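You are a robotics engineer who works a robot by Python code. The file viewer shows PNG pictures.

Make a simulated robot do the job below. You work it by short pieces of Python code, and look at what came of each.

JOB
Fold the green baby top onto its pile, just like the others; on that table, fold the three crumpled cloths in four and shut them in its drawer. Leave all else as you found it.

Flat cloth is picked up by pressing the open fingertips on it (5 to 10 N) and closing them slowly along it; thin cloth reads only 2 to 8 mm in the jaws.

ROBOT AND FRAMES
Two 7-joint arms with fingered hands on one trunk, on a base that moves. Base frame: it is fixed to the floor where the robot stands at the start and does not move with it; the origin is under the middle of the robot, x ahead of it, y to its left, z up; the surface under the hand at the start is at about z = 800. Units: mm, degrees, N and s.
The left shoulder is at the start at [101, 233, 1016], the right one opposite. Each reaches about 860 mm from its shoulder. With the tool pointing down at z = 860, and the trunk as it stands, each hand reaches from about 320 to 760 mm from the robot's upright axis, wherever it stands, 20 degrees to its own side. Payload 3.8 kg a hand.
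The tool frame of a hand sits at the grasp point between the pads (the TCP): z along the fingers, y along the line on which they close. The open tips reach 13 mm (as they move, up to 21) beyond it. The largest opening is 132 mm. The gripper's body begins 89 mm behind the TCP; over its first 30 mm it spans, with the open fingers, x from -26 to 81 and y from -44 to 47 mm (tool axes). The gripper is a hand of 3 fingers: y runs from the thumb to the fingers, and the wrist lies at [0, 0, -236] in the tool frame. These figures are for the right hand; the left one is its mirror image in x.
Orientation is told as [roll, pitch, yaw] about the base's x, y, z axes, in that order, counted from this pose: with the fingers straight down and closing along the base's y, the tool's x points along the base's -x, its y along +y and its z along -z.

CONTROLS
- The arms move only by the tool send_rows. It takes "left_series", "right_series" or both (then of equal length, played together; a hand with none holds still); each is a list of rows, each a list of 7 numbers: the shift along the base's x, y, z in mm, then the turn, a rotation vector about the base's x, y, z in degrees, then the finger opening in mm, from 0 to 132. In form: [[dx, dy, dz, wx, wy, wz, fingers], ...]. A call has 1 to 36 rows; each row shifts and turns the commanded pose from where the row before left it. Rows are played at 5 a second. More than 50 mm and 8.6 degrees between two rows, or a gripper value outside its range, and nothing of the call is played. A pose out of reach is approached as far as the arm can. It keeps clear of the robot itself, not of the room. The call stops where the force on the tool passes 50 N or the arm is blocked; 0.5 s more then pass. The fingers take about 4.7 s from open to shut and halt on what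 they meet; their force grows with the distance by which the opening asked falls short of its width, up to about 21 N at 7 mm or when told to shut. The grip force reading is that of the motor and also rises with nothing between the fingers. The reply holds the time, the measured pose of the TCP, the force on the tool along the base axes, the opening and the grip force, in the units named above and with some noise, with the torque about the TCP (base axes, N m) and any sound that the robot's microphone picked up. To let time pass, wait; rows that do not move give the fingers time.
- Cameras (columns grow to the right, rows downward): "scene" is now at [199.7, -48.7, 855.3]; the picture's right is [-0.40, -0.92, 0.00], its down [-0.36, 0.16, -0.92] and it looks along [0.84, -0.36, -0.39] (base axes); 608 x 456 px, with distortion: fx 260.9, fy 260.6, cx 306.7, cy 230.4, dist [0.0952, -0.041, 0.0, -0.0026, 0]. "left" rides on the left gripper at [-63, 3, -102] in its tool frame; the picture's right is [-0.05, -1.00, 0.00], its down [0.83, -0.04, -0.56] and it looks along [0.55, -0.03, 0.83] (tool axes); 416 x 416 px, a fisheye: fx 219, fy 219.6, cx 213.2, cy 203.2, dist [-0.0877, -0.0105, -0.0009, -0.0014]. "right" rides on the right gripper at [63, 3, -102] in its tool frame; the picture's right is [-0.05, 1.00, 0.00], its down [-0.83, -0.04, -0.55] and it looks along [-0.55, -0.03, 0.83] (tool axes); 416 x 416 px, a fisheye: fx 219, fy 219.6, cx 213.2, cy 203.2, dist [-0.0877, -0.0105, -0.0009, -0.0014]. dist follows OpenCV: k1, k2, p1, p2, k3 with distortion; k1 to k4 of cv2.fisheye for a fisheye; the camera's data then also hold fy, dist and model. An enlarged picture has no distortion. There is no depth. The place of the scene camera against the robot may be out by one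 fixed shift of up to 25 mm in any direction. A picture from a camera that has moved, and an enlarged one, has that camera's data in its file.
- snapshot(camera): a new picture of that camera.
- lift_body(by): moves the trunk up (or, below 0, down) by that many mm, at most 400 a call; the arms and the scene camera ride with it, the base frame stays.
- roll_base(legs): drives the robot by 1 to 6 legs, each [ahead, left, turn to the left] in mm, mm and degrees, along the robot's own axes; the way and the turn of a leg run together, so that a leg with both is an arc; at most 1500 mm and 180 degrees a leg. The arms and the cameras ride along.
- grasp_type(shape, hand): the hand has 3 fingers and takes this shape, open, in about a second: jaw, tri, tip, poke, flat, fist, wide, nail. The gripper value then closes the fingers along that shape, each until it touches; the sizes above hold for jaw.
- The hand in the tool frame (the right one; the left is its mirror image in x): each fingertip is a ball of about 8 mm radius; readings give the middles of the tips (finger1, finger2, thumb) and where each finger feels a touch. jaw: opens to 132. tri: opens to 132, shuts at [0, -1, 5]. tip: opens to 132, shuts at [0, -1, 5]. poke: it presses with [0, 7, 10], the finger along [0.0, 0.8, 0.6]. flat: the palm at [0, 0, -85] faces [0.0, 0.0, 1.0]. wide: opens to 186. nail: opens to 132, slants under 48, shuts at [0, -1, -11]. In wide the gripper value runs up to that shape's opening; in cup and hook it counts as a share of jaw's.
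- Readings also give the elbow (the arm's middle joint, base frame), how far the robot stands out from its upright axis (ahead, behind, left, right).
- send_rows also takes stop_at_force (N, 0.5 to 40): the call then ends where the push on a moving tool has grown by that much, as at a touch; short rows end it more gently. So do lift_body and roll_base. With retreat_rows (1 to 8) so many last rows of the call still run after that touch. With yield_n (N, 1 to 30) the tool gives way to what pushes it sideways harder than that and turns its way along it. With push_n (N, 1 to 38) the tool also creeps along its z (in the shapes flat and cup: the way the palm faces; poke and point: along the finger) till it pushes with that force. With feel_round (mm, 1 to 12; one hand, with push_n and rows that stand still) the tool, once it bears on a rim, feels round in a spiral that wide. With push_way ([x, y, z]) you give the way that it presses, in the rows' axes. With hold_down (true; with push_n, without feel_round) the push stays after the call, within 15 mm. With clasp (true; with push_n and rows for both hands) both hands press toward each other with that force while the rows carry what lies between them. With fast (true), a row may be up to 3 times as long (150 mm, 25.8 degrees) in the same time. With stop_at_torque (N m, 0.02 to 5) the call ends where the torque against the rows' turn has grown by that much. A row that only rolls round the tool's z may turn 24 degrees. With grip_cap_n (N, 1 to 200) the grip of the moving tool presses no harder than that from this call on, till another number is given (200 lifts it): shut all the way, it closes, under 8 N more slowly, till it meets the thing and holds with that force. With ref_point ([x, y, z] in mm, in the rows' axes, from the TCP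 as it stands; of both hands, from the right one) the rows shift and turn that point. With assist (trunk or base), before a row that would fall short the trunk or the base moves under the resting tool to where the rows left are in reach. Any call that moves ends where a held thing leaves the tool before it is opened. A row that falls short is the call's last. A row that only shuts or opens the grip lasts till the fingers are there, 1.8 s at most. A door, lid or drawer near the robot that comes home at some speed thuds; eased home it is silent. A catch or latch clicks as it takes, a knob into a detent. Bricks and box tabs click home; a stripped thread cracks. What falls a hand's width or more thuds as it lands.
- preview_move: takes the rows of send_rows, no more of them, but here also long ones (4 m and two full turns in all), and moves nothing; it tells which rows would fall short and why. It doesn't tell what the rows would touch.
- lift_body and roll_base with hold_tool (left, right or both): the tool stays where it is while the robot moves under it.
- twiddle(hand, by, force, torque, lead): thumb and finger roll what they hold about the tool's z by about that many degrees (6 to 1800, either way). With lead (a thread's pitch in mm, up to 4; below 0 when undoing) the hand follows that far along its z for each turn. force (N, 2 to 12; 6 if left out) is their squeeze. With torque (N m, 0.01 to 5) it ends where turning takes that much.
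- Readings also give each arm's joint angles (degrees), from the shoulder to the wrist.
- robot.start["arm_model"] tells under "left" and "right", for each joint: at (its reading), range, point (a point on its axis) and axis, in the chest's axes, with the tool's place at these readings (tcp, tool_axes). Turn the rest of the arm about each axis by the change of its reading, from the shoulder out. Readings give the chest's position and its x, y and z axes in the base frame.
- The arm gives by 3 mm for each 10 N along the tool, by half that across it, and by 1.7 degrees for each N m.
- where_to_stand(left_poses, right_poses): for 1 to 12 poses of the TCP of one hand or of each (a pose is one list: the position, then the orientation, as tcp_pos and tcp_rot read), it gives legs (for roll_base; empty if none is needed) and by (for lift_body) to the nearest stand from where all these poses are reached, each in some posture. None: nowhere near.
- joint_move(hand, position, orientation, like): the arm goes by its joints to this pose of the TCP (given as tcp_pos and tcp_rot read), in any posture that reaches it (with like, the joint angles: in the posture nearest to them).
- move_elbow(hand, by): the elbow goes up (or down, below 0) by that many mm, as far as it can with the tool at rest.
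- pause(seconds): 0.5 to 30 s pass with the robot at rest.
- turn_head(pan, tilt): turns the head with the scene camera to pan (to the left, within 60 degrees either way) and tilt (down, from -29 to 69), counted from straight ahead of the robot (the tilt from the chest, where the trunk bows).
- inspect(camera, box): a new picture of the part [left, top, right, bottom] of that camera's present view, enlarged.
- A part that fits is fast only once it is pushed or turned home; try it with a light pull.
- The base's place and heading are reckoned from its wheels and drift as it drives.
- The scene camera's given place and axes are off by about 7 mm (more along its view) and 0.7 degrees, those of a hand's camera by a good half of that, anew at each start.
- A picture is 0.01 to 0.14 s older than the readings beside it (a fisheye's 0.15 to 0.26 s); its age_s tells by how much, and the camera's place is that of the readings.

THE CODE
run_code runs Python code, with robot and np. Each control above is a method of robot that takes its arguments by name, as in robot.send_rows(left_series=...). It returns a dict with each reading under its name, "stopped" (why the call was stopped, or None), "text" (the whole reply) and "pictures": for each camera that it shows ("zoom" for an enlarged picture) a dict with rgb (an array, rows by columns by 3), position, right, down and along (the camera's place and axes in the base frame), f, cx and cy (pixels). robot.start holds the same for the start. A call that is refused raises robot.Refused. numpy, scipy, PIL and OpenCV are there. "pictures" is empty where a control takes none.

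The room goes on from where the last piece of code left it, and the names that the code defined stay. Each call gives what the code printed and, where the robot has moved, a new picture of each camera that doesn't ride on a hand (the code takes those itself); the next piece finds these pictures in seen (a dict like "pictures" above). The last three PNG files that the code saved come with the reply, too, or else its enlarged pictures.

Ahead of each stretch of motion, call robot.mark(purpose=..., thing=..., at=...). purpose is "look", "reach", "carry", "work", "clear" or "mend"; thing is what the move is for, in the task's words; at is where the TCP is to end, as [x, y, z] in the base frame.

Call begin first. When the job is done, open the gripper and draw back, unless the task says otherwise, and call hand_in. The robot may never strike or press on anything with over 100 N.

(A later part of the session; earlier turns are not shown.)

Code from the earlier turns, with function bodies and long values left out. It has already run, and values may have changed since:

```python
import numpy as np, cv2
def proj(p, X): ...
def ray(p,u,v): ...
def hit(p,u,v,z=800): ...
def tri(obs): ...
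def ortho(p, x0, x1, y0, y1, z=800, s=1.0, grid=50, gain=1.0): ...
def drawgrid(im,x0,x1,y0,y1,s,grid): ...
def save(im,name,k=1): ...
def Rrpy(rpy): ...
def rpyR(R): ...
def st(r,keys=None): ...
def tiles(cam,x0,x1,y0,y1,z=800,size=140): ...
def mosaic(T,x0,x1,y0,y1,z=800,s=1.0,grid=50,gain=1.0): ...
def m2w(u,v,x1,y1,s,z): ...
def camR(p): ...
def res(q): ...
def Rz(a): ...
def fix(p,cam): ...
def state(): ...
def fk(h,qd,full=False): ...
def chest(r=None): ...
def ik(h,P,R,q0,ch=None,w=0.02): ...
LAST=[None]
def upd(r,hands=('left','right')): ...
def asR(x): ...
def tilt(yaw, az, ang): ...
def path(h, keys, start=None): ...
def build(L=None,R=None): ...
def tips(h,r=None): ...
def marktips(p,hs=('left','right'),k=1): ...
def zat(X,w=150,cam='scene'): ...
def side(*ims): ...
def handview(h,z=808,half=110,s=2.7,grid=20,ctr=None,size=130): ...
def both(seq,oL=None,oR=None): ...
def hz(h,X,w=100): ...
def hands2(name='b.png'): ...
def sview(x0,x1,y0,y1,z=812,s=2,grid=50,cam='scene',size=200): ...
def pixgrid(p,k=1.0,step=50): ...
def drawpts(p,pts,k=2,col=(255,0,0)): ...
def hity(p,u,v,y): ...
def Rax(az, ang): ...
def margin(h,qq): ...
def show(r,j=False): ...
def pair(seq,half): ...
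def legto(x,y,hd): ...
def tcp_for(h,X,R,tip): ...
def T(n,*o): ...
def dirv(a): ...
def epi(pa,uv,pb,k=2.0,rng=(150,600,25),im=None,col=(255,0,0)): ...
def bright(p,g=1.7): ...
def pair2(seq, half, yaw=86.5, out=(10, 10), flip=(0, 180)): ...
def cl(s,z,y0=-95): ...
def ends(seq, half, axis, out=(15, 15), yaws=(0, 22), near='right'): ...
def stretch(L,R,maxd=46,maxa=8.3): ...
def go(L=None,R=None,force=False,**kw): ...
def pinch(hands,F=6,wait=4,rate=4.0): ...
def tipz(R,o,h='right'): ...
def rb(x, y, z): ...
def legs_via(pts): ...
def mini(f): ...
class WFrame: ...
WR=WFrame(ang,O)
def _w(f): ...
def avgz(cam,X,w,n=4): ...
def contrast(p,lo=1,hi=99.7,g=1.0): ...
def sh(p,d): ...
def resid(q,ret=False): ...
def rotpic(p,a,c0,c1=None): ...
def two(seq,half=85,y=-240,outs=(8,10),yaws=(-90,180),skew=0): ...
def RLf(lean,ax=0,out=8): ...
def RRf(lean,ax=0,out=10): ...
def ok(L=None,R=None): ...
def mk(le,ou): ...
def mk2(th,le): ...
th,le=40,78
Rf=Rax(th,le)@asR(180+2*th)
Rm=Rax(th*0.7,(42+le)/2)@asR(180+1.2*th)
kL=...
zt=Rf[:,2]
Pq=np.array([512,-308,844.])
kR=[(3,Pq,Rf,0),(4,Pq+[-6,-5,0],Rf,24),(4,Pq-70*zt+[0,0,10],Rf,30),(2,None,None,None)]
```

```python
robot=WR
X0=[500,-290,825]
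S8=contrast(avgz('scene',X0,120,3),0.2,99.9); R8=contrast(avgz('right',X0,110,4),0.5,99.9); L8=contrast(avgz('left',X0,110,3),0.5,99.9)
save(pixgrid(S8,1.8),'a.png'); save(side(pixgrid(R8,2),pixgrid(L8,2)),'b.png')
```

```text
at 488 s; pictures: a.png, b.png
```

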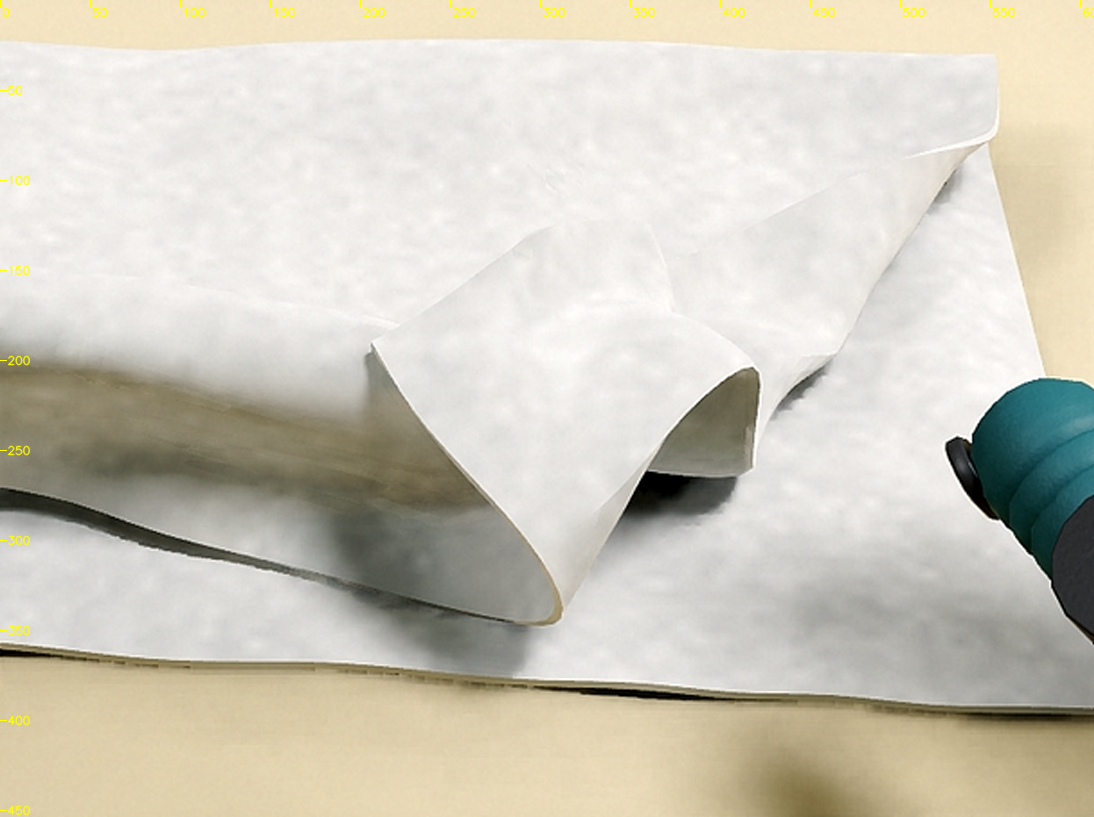

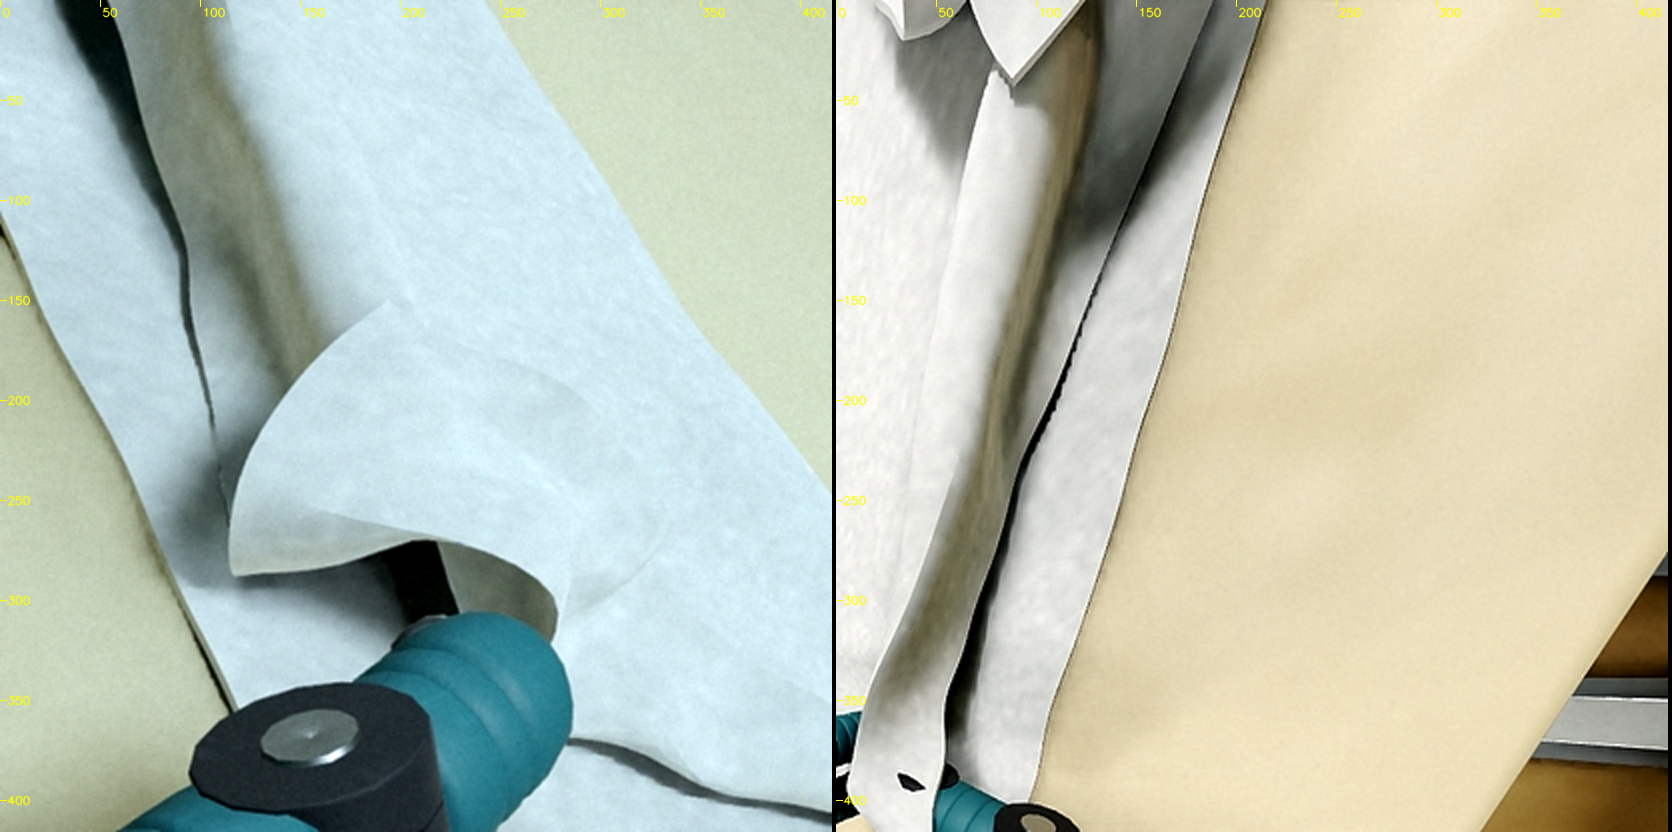

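```python
robot=WR
R8s=sh(R8,np.array([5.4,1.9,2.7]))
T('tip',(S8,207,191),(L8,89,41)); T('tip',(S8,207,191),(R8s,194,150)); T('tip',(L8,89,41),(R8s,194,150))
T('bend',(S8,308,345),(R8s,116,286))
T('far hem',(S8,345,123),(R8s,310,215))
T('pocket',(S8,420,206),(R8s,279,300))
print(hit(S8,417,260,810),hit(S8,552,78,812))
L9=contrast(avgz('left',[500,-265,830],90,3),0.5,99.9); save(pixgrid(L9,2),'a.png')
```

```text
tip [ 500.8 -264.8  832.7] [1.8, 1.8]
tip [ 500.3 -265.4  836. ] [0.6, 0.6]
tip [ 500.8 -263.5  833.7] [2.1, 2.1]
bend [ 474.8 -288.9  811.1] [0.9, 0.9]
far hem [ 512.5 -297.9  847. ] [0.6, 0.6]
pocket [ 496.8 -314.8  835.2] [1.0, 1.0]
[ 505.7167435  -318.94180638  810.        ] [ 587.2975668  -370.15494353  812.        ]
at 488 s; pictures: a.png
```

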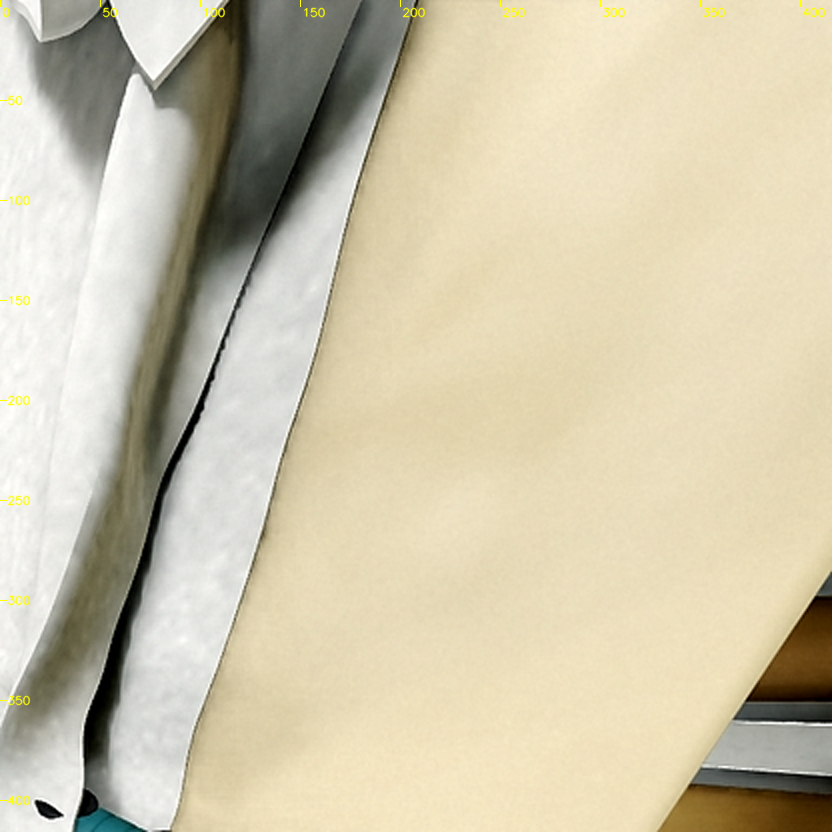

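```python
robot=WR
G=np.array([491,-287,835.]); Rg=Rax(180,10)@asR(90)
kR=[(6,[470,-330,900],Rax(40,45)@asR(205),30),(6,[485,-305,905],Rax(60,15)@asR(150),30),(6,G+[6,0,42],Rg,32),(1,None,None,None)]
print(ok(None,kR+[(3,G,Rg,32)]))
WR.mark('mend','turned-back corner of the grey cloth',G)
r=go(None,kR,j=True)
R9=contrast(avgz('right',G,130,3),0.5,99.9); S9=contrast(avgz('scene',G+[0,0,15],140,2),0.5,99.9)
tp=tips('right')+(G-np.array(LAST[0]['right_tcp_pos']))
save(side(drawpts(R9,tp,1.7),drawpts(S9,tp+[5,2,2],1.5)),'a.png')
```

```text
(True, 'every row is in reach')
L pos [522.4, -135.8, 832.6] rot [43.0, -10.0, -100.0] F [-0.4, 0.5, -1.1] open 0.4 grip 21.2 q [75, 53, -95, 117, -162, 55, -75]
R pos [496.6, -288.3, 877.9] rot [10.0, 0.0, 90.0] F [-0.0, 0.2, 0.1] open 31.0 grip 0.3 q [73, 27, -57, 77, -103, 101, 60]
   ['stops so far: 1']
at 494 s; pictures: scene, a.png
```

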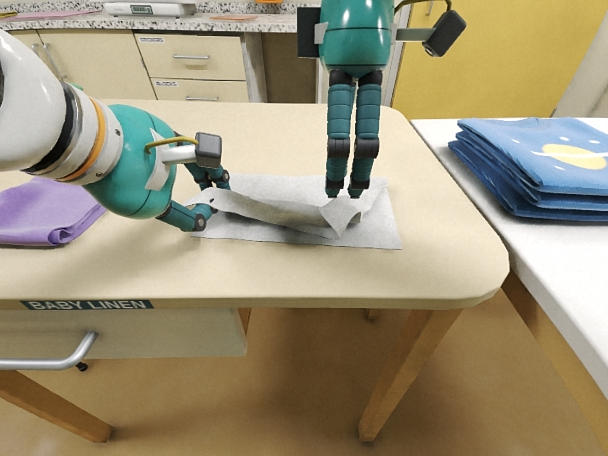

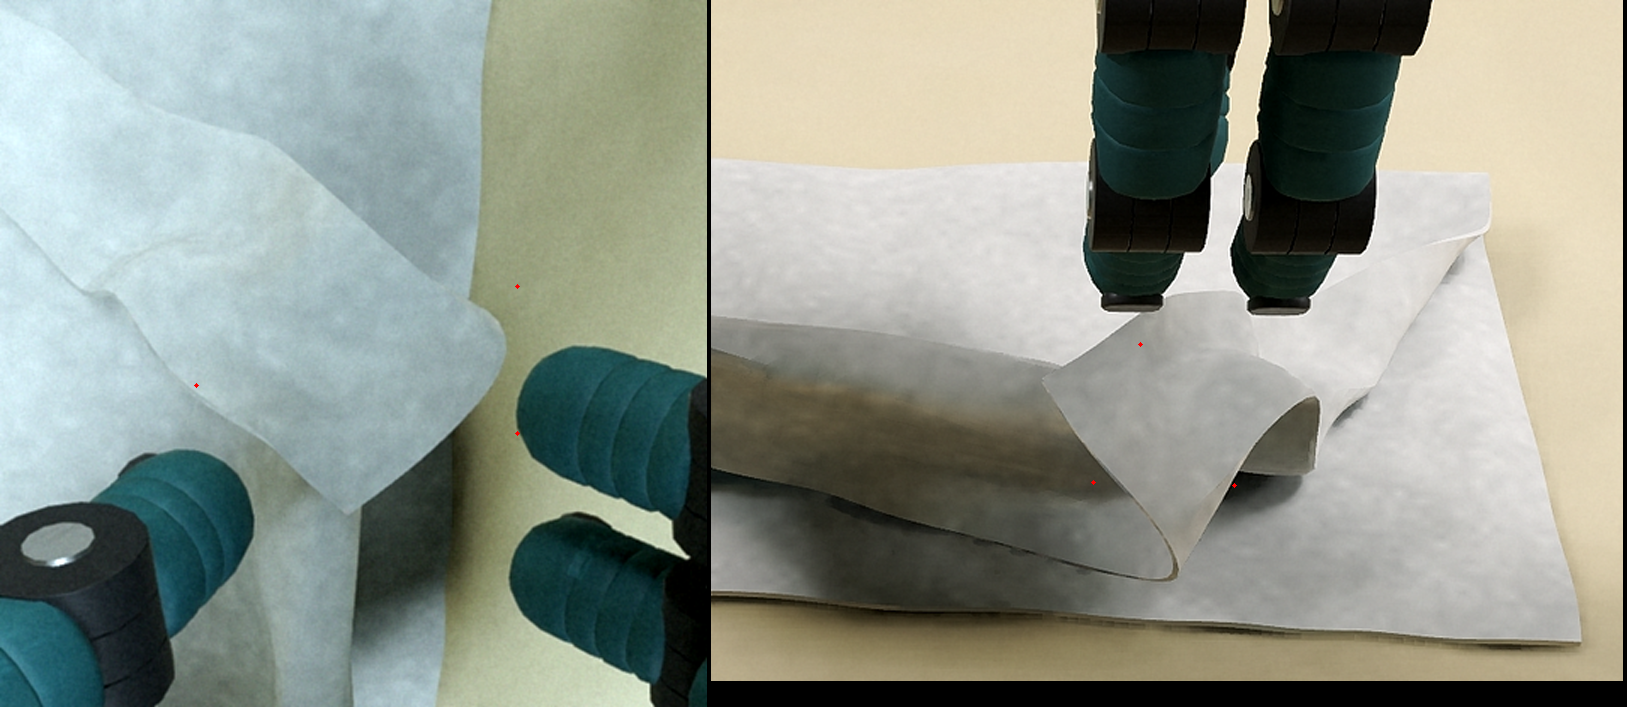

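```python
robot=WR
for uv,z in [((205,302),833),((155,258),838),((115,232),842),((70,178),845),((52,170),840)]: print(hit(R9,*uv,z).round(1))
G=np.array([495,-286,837.])
r=go(None,[(3,G+[4,0,26],Rg,44),(3,G,Rg,44),(1,None,None,None)])
R9=contrast(avgz('right',G,150,3),0.5,99.9); S9=contrast(avgz('scene',G+[0,0,5],140,2),0.5,99.9); L9=hz('left',G,110)
save(side(R9,S9,L9),'a.png',1.3)
```

```text
[ 493.7 -264.2  833. ]
[ 506.1 -282.1  838. ]
[ 514.9 -292.1  842. ]
[ 522.6 -307.2  845. ]
[ 526.6 -307.8  840. ]
L pos [522.3, -135.8, 832.3] rot [43.0, -10.0, -100.0] F [-0.4, 0.5, -1.1] open 0.4 grip 21.4 
R pos [495.2, -285.5, 837.3] rot [10.0, 0.0, 90.0] F [-0.0, 0.1, 0.1] open 42.9 grip 0.2 
   ['stops so far: 1']
at 496 s; pictures: scene, a.png
```

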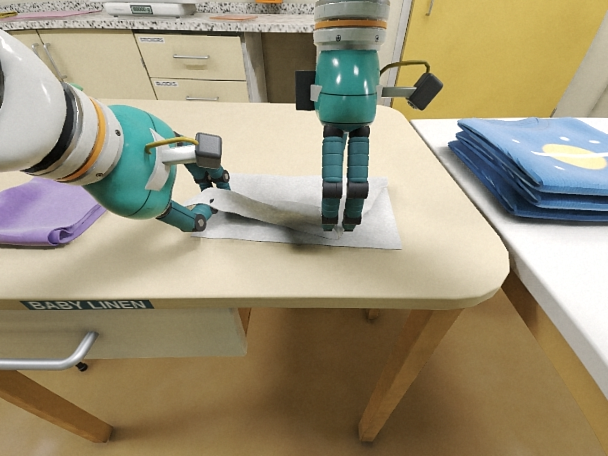

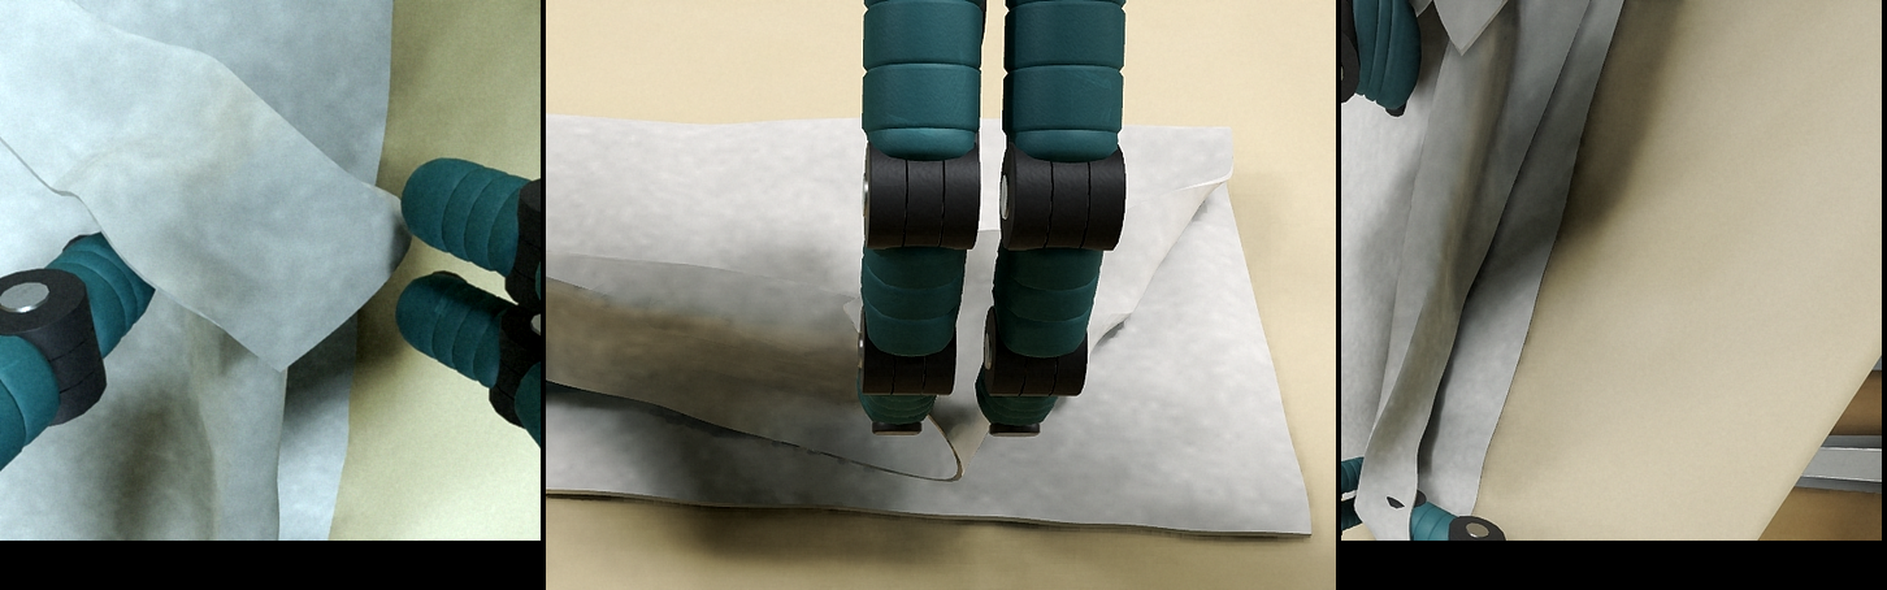

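```python
robot=WR
r=go(None,[(9,G+[-1,0,1],Rg,0),(2,None,None,0)])
R9=contrast(avgz('right',G,150,3),0.5,99.9); S9=contrast(avgz('scene',G+[0,0,5],140,2),0.5,99.9); L9=hz('left',G,110)
save(side(R9,S9,L9),'a.png',1.3)
```

```text
L pos [522.4, -135.9, 832.3] rot [43.0, -10.0, -100.0] F [-0.3, 0.3, -1.1] open 0.4 grip 20.6 
R pos [494.6, -285.8, 837.5] rot [10.0, 0.0, 90.0] F [0.2, 0.5, 0.3] open 4.9 grip 21.3 
   ['stops so far: 1']
at 499 s; pictures: scene, a.png
```

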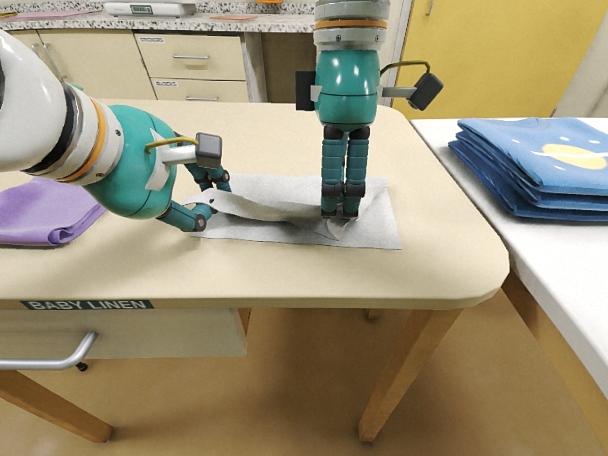

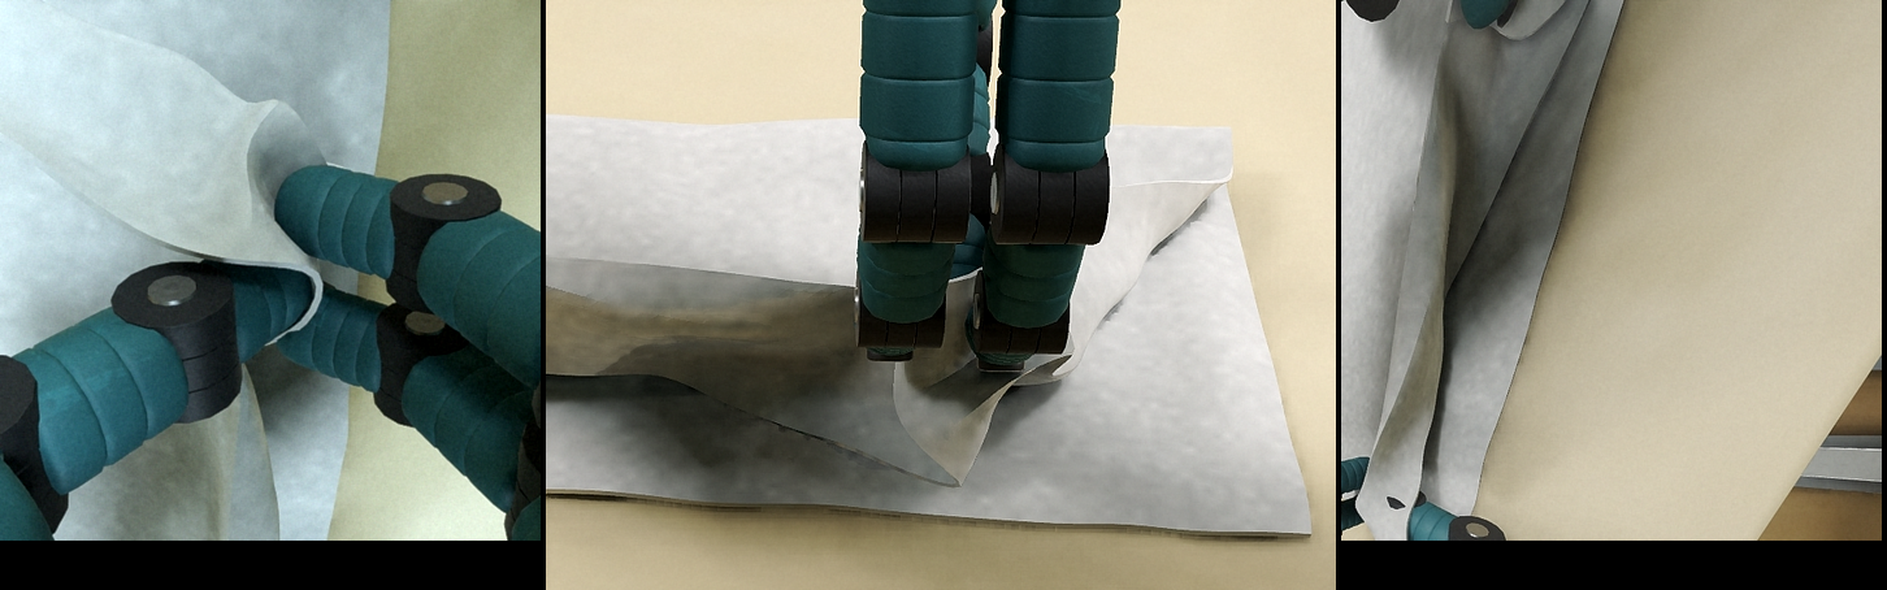

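```python
robot=WR
Re=Rax(65,48)@asR(155); Rm=Rax(75,25)@asR(120)
kL=[(5,[560,-140,872],RLf(38,0,12),0),(5,[565,-139,880],RLf(38,0,12),0),(2,None,None,None)]
kR=[(5,[522,-312,880],Rm,0),(5,[545,-345,895],Rax(70,42)@asR(140),0),(2,None,None,None)]
WR.mark('mend','fold of the grey cloth, right corner',[484,-348,830])
r=go(kL,kR,j=True)
save(zat([560,-240,850],300)['rgb'],'b.png',1.8); hands2('c.png')
```

```text
L pos [564.6, -138.6, 880.0] rot [39.0, -10.0, -97.0] F [-0.6, -0.1, -1.0] open 0.2 grip 20.4 q [84, 53, -94, 111, -143, 52, -84]
R pos [545.0, -345.9, 895.0] rot [-40.0, -13.0, 145.0] F [0.1, 0.7, 0.3] open 0.2 grip 20.8 q [48, 51, -40, 97, -95, 59, -10]
   ['stops so far: 1']
at 502 s; pictures: scene, b.png, c.png
```

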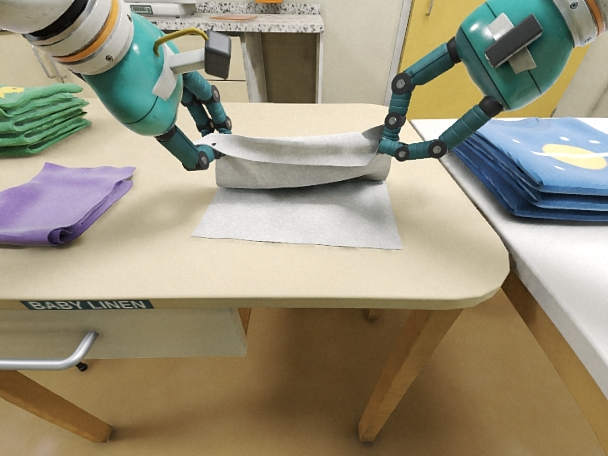

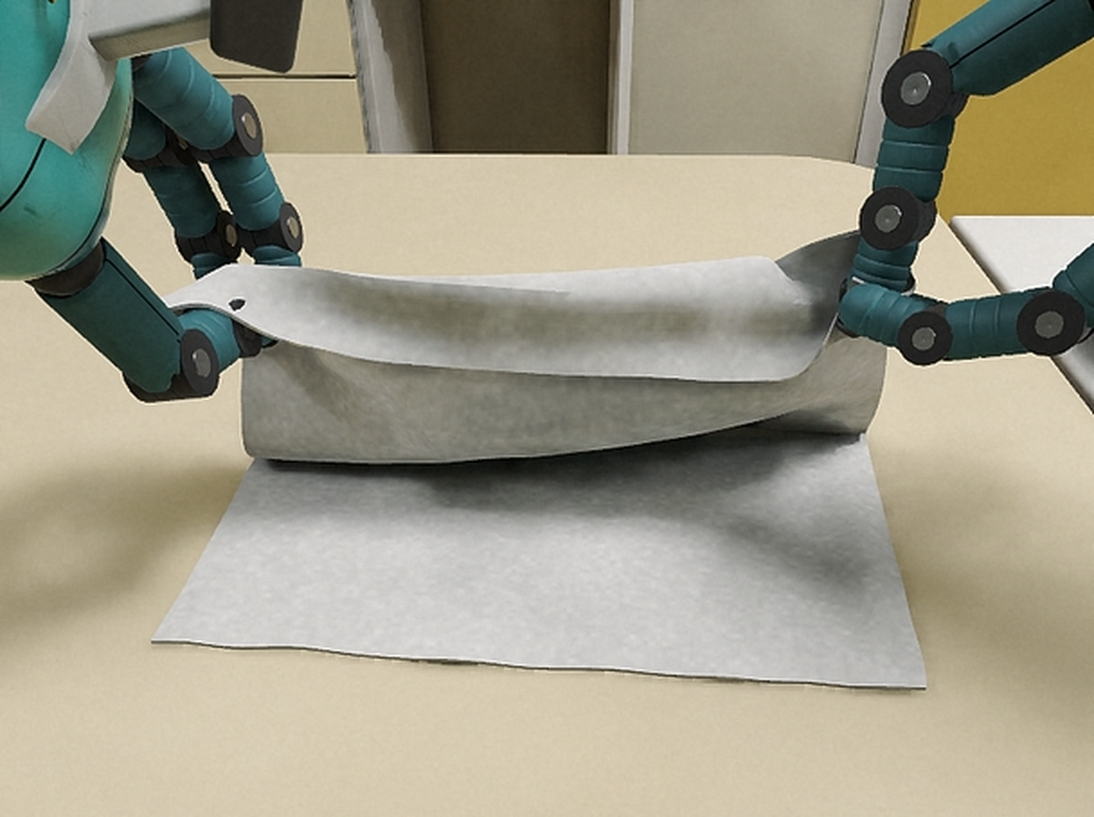

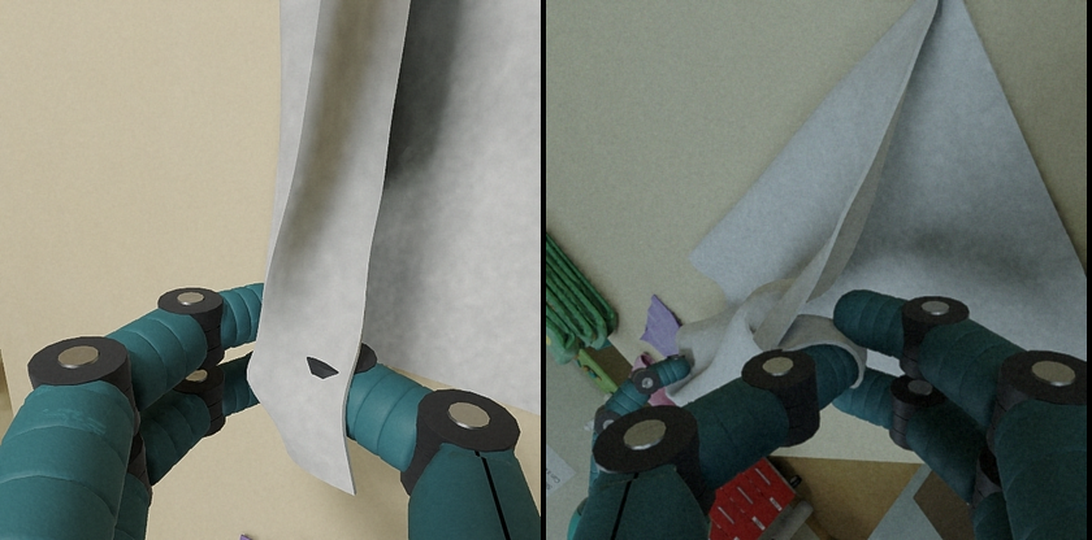

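```python
robot=WR
kL=[(4,[525,-136,850],RLf(42,0,14),0),(3,[518,-136,830],RLf(42,0,14),0),(2,None,None,None)]
kR=[(4,[494,-349,858],Re,0),(3,[483,-350,832],Re,0),(2,None,None,None)]
r=go(kL,kR,j=True)
save(side(handview('left',z=808,half=110,s=3,ctr=np.array([540,-170,0])),handview('right',z=808,half=110,s=3,ctr=np.array([540,-310,0]))),'a.png'); save(zat([540,-240,815],330)['rgb'],'b.png',1.8)
```

```text
L pos [517.7, -136.9, 829.3] rot [43.0, -10.0, -99.0] F [-0.6, -0.1, -0.9] open 0.2 grip 20.3 q [73, 53, -94, 117, -163, 56, -75]
R pos [482.6, -349.5, 832.7] rot [-48.0, -0.0, 155.0] F [-0.0, 0.9, 0.0] open 0.0 grip 20.6 q [33, 54, -41, 108, -105, 43, -25]
   ['stops so far: 1']
at 504 s; pictures: scene, a.png, b.png
```

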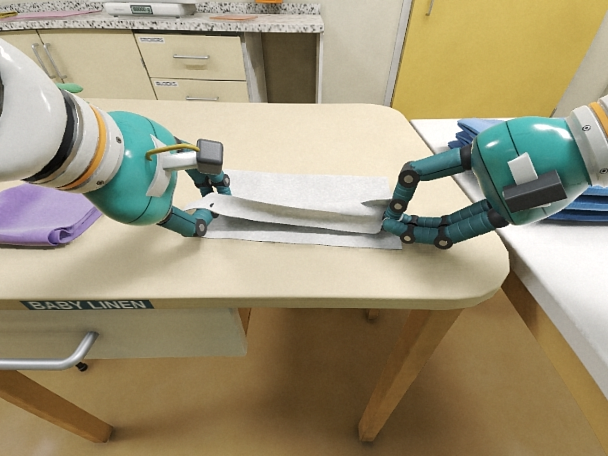

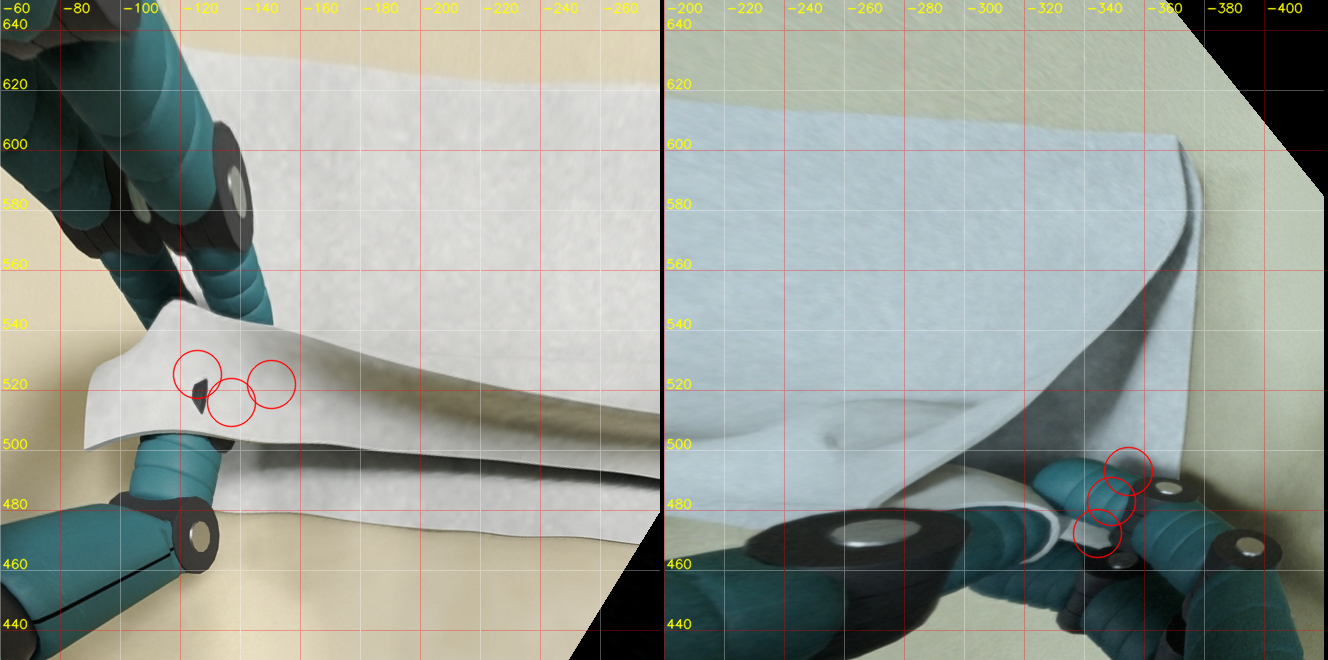

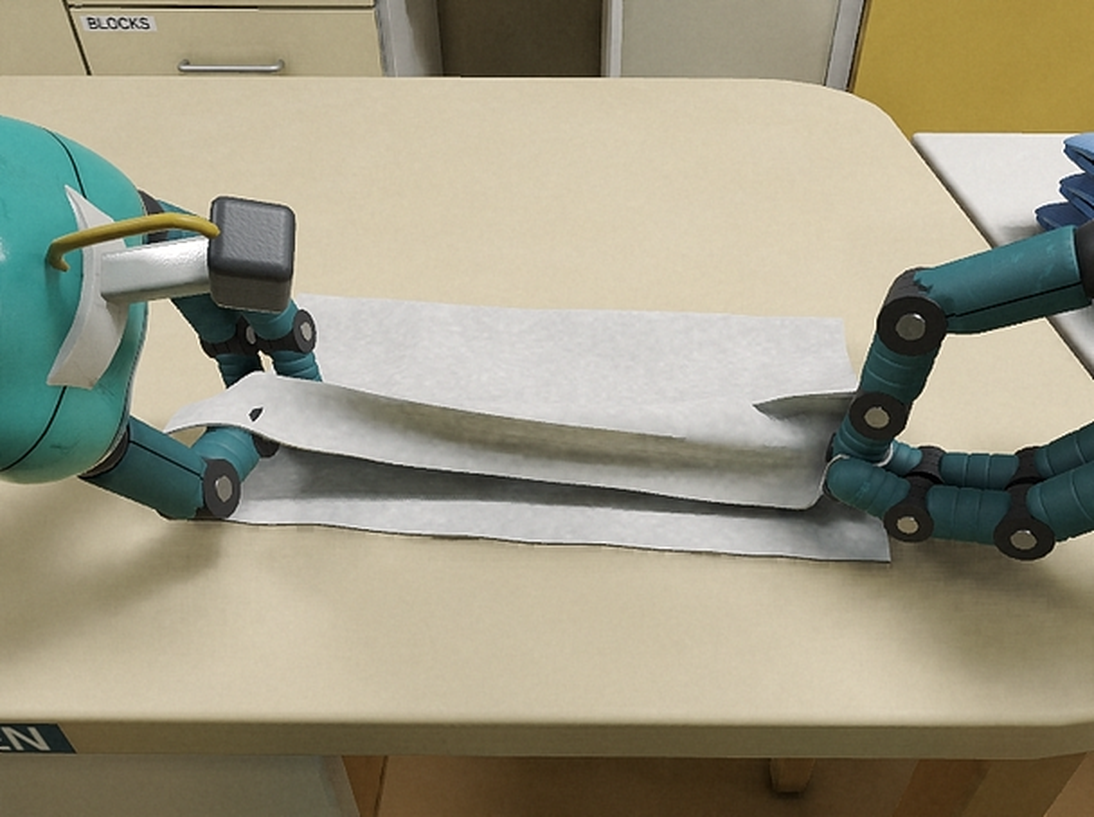

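```python
robot=WR
RLe=RLf(41,0,14)
pL=np.array([510,-135,829.]); pR=np.array([474,-351,830.])
kL=[(2,pL,RLe,0),(3,pL+[-3,1,3],RLe,20),(3,pL+[-42,22,14],RLf(30,0,14),26),(5,[455,-70,930],RLf(8,0,8),30)]
kR=[(2,pR,Re,0),(3,pR+[0,-3,4],Re,20),(3,pR+[-12,-42,16],Re,26),(5,[470,-400,920],Rax(65,25)@asR(160),30)]
WR.mark('clear','grey cloth, folded in half',[470,-400,920])
r=go(kL,kR,j=True)
save(sview(430,680,-400,-80,z=808,s=3,grid=20),'a.png'); save(zat([540,-240,815],300)['rgb'],'b.png',1.8)
```

```text
L pos [455.9, -69.2, 930.0] rot [8.0, -8.0, -91.0] F [-0.7, 0.5, -0.5] open 28.7 grip 0.1 q [99, 67, -98, 118, -90, 58, -111]
R pos [469.8, -400.7, 919.4] rot [-24.0, 2.0, 160.0] F [0.3, -0.1, -0.1] open 28.9 grip 0.1 q [52, 63, -43, 116, -100, 73, -13]
   ['stops so far: 1']
at 507 s; pictures: scene, a.png, b.png
```

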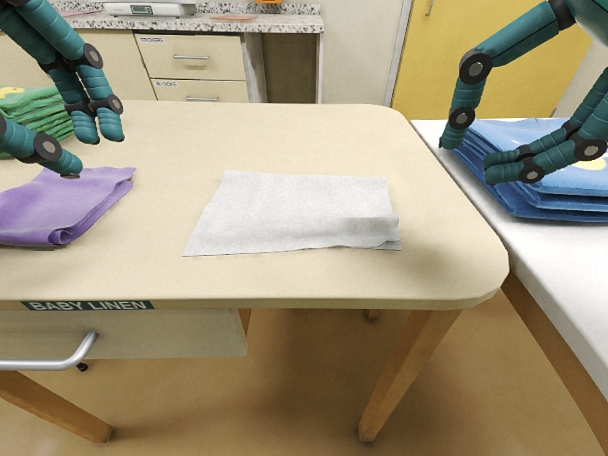

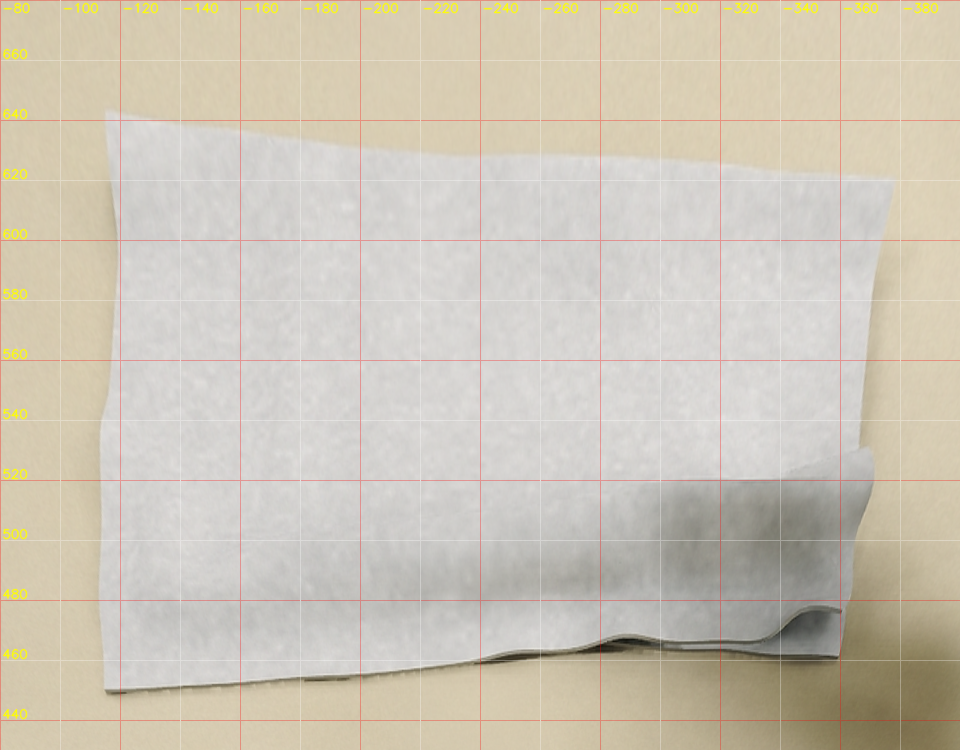

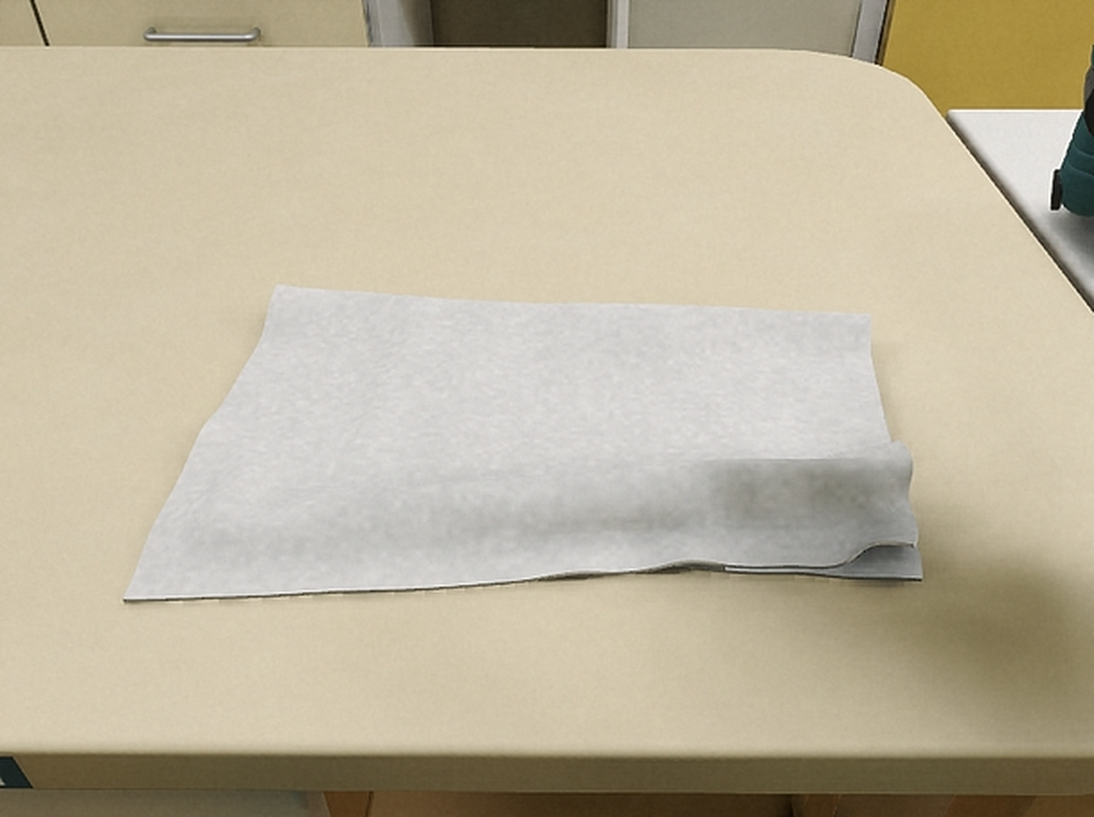

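```python
robot=WR
G=np.array([541,-244,0.]); yawG=177
WR.mark('reach','middle line of the halved grey cloth',G+[0,0,816])
r=go(None,[(7,G+[-8,-15,880],Rax(65,5)@asR(173),44),(3,G+[0,0,845],yawG,44),(1,None,None,None)],j=True)
save(handview('right',z=808,half=150,s=3),'a.png')
```

```text
L pos [455.8, -69.5, 930.3] rot [8.0, -8.0, -91.0] F [-0.7, 0.9, -0.5] open 28.7 grip 0.1 q [99, 67, -98, 118, -90, 58, -110]
R pos [541.4, -243.7, 845.8] rot [-0.0, 0.0, 177.0] F [0.5, 0.1, 0.0] open 41.6 grip 0.1 q [78, 21, -66, 67, -108, 88, -27]
   ['stops so far: 1']
at 510 s; pictures: scene, a.png
```

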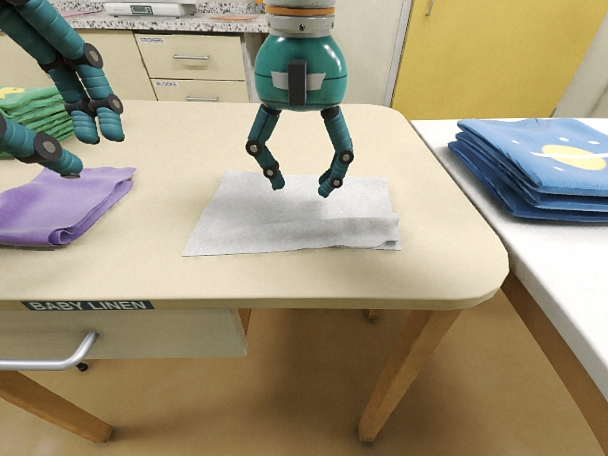

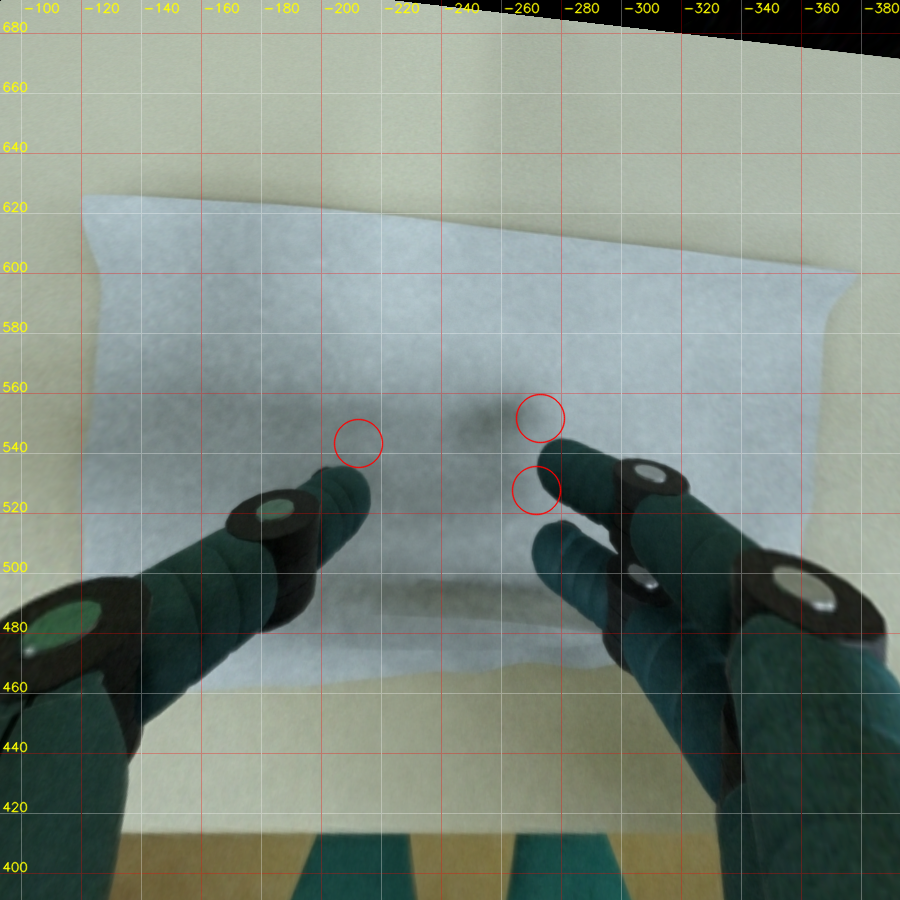

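```python
robot=WR
WR.mark('work','pinch the middle line of the grey cloth',G+[0,0,815])
r=go(None,[(3,G+[0,-1,821],yawG,44)],quiet=True)
r=pinch(['right'],8)
save(zat([540,-240,815],260)['rgb'],'b.png',1.8); save(handview('right',z=808,half=150,s=2.4),'a.png')
```

```text
L pos [455.2, -69.5, 930.5] rot [8.0, -8.0, -91.0] F [-0.7, 0.5, -0.3] open 28.7 grip 0.0 
R pos [541.5, -243.7, 813.0] rot [-0.0, -0.0, 177.0] F [0.3, -0.3, 7.9] open 7.8 grip 21.5 
   ['stops so far: 1']
at 516 s; pictures: scene, b.png, a.png
```

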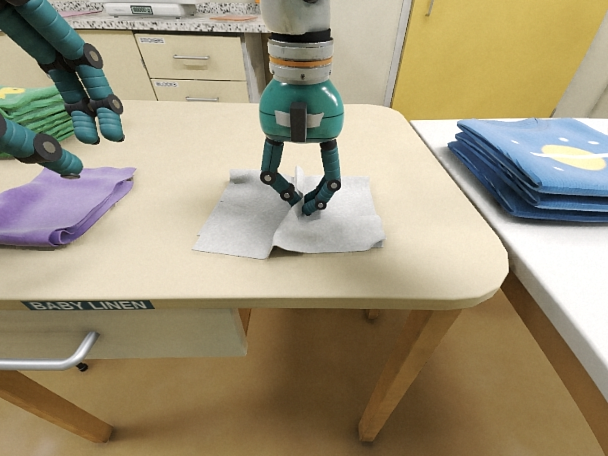

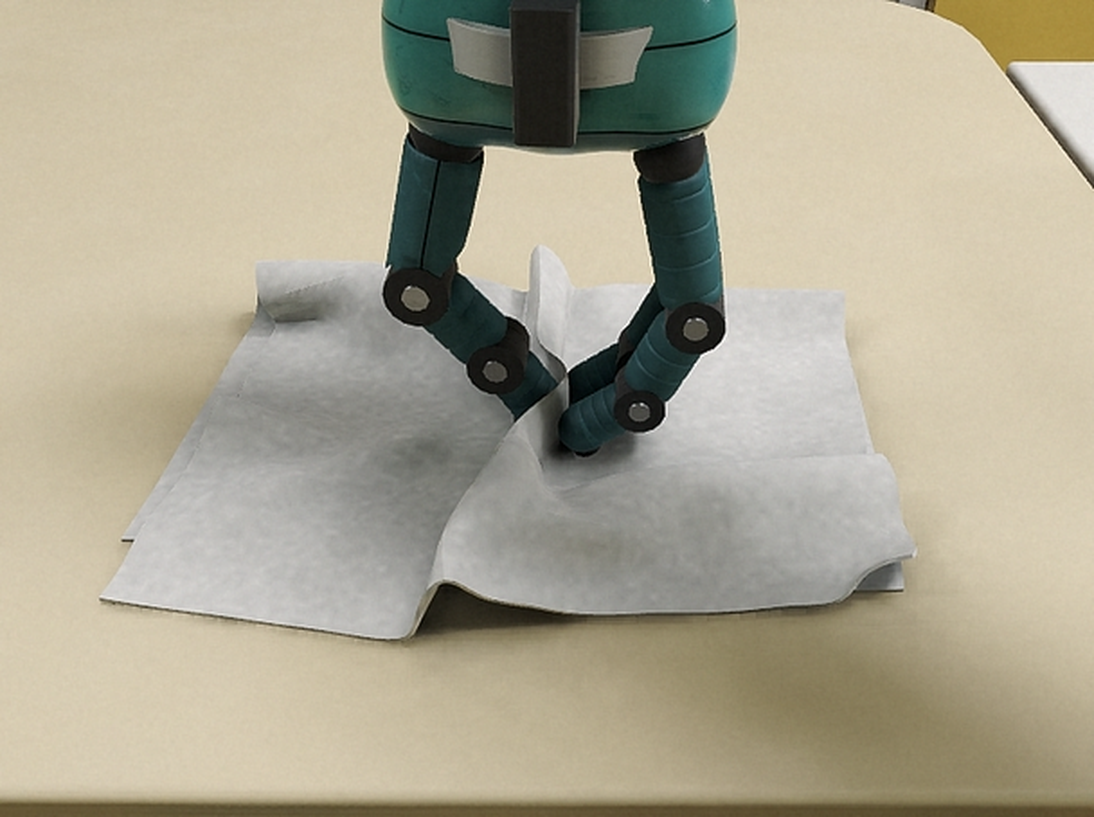

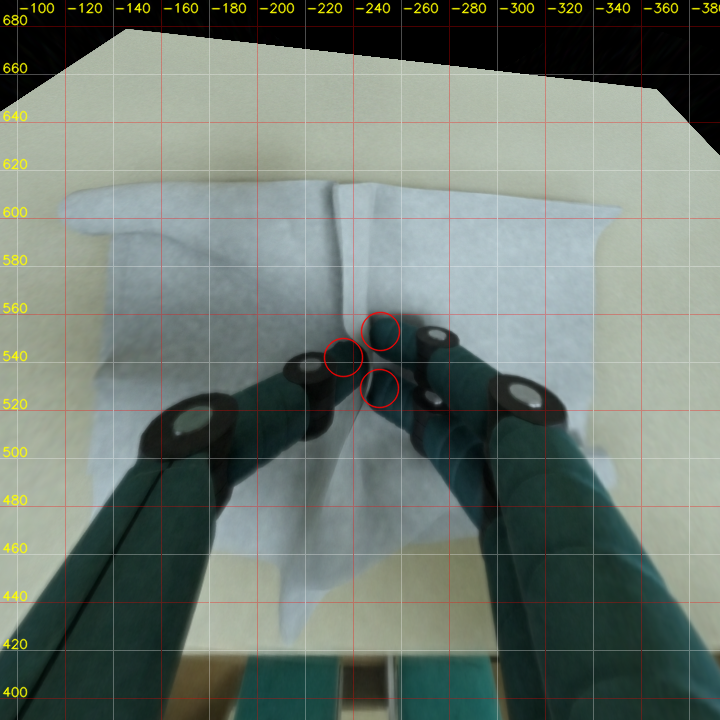

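```python
robot=WR
WR.mark('work','fold the grey cloth in four',[520,-255,950])
r=go(None,[(3,[541,-244,840],yawG,0),(5,[520,-255,950],yawG,0),(2,None,None,None)],j=True)
save(side(zat([520,-255,880],300),hz('left',[520,-255,880],200)),'b.png',1.6)
```

```text
L pos [455.5, -69.5, 930.9] rot [8.0, -8.0, -91.0] F [-0.3, 0.5, -0.3] open 28.7 grip 0.1 q [99, 67, -98, 118, -90, 58, -110]
R pos [519.1, -256.1, 945.8] rot [0.0, 0.0, 177.0] F [0.0, 0.6, -0.1] open 6.8 grip 21.0 q [84, 28, -62, 80, -101, 97, -21]
   ['stops so far: 1']
at 520 s; pictures: scene, b.png
```

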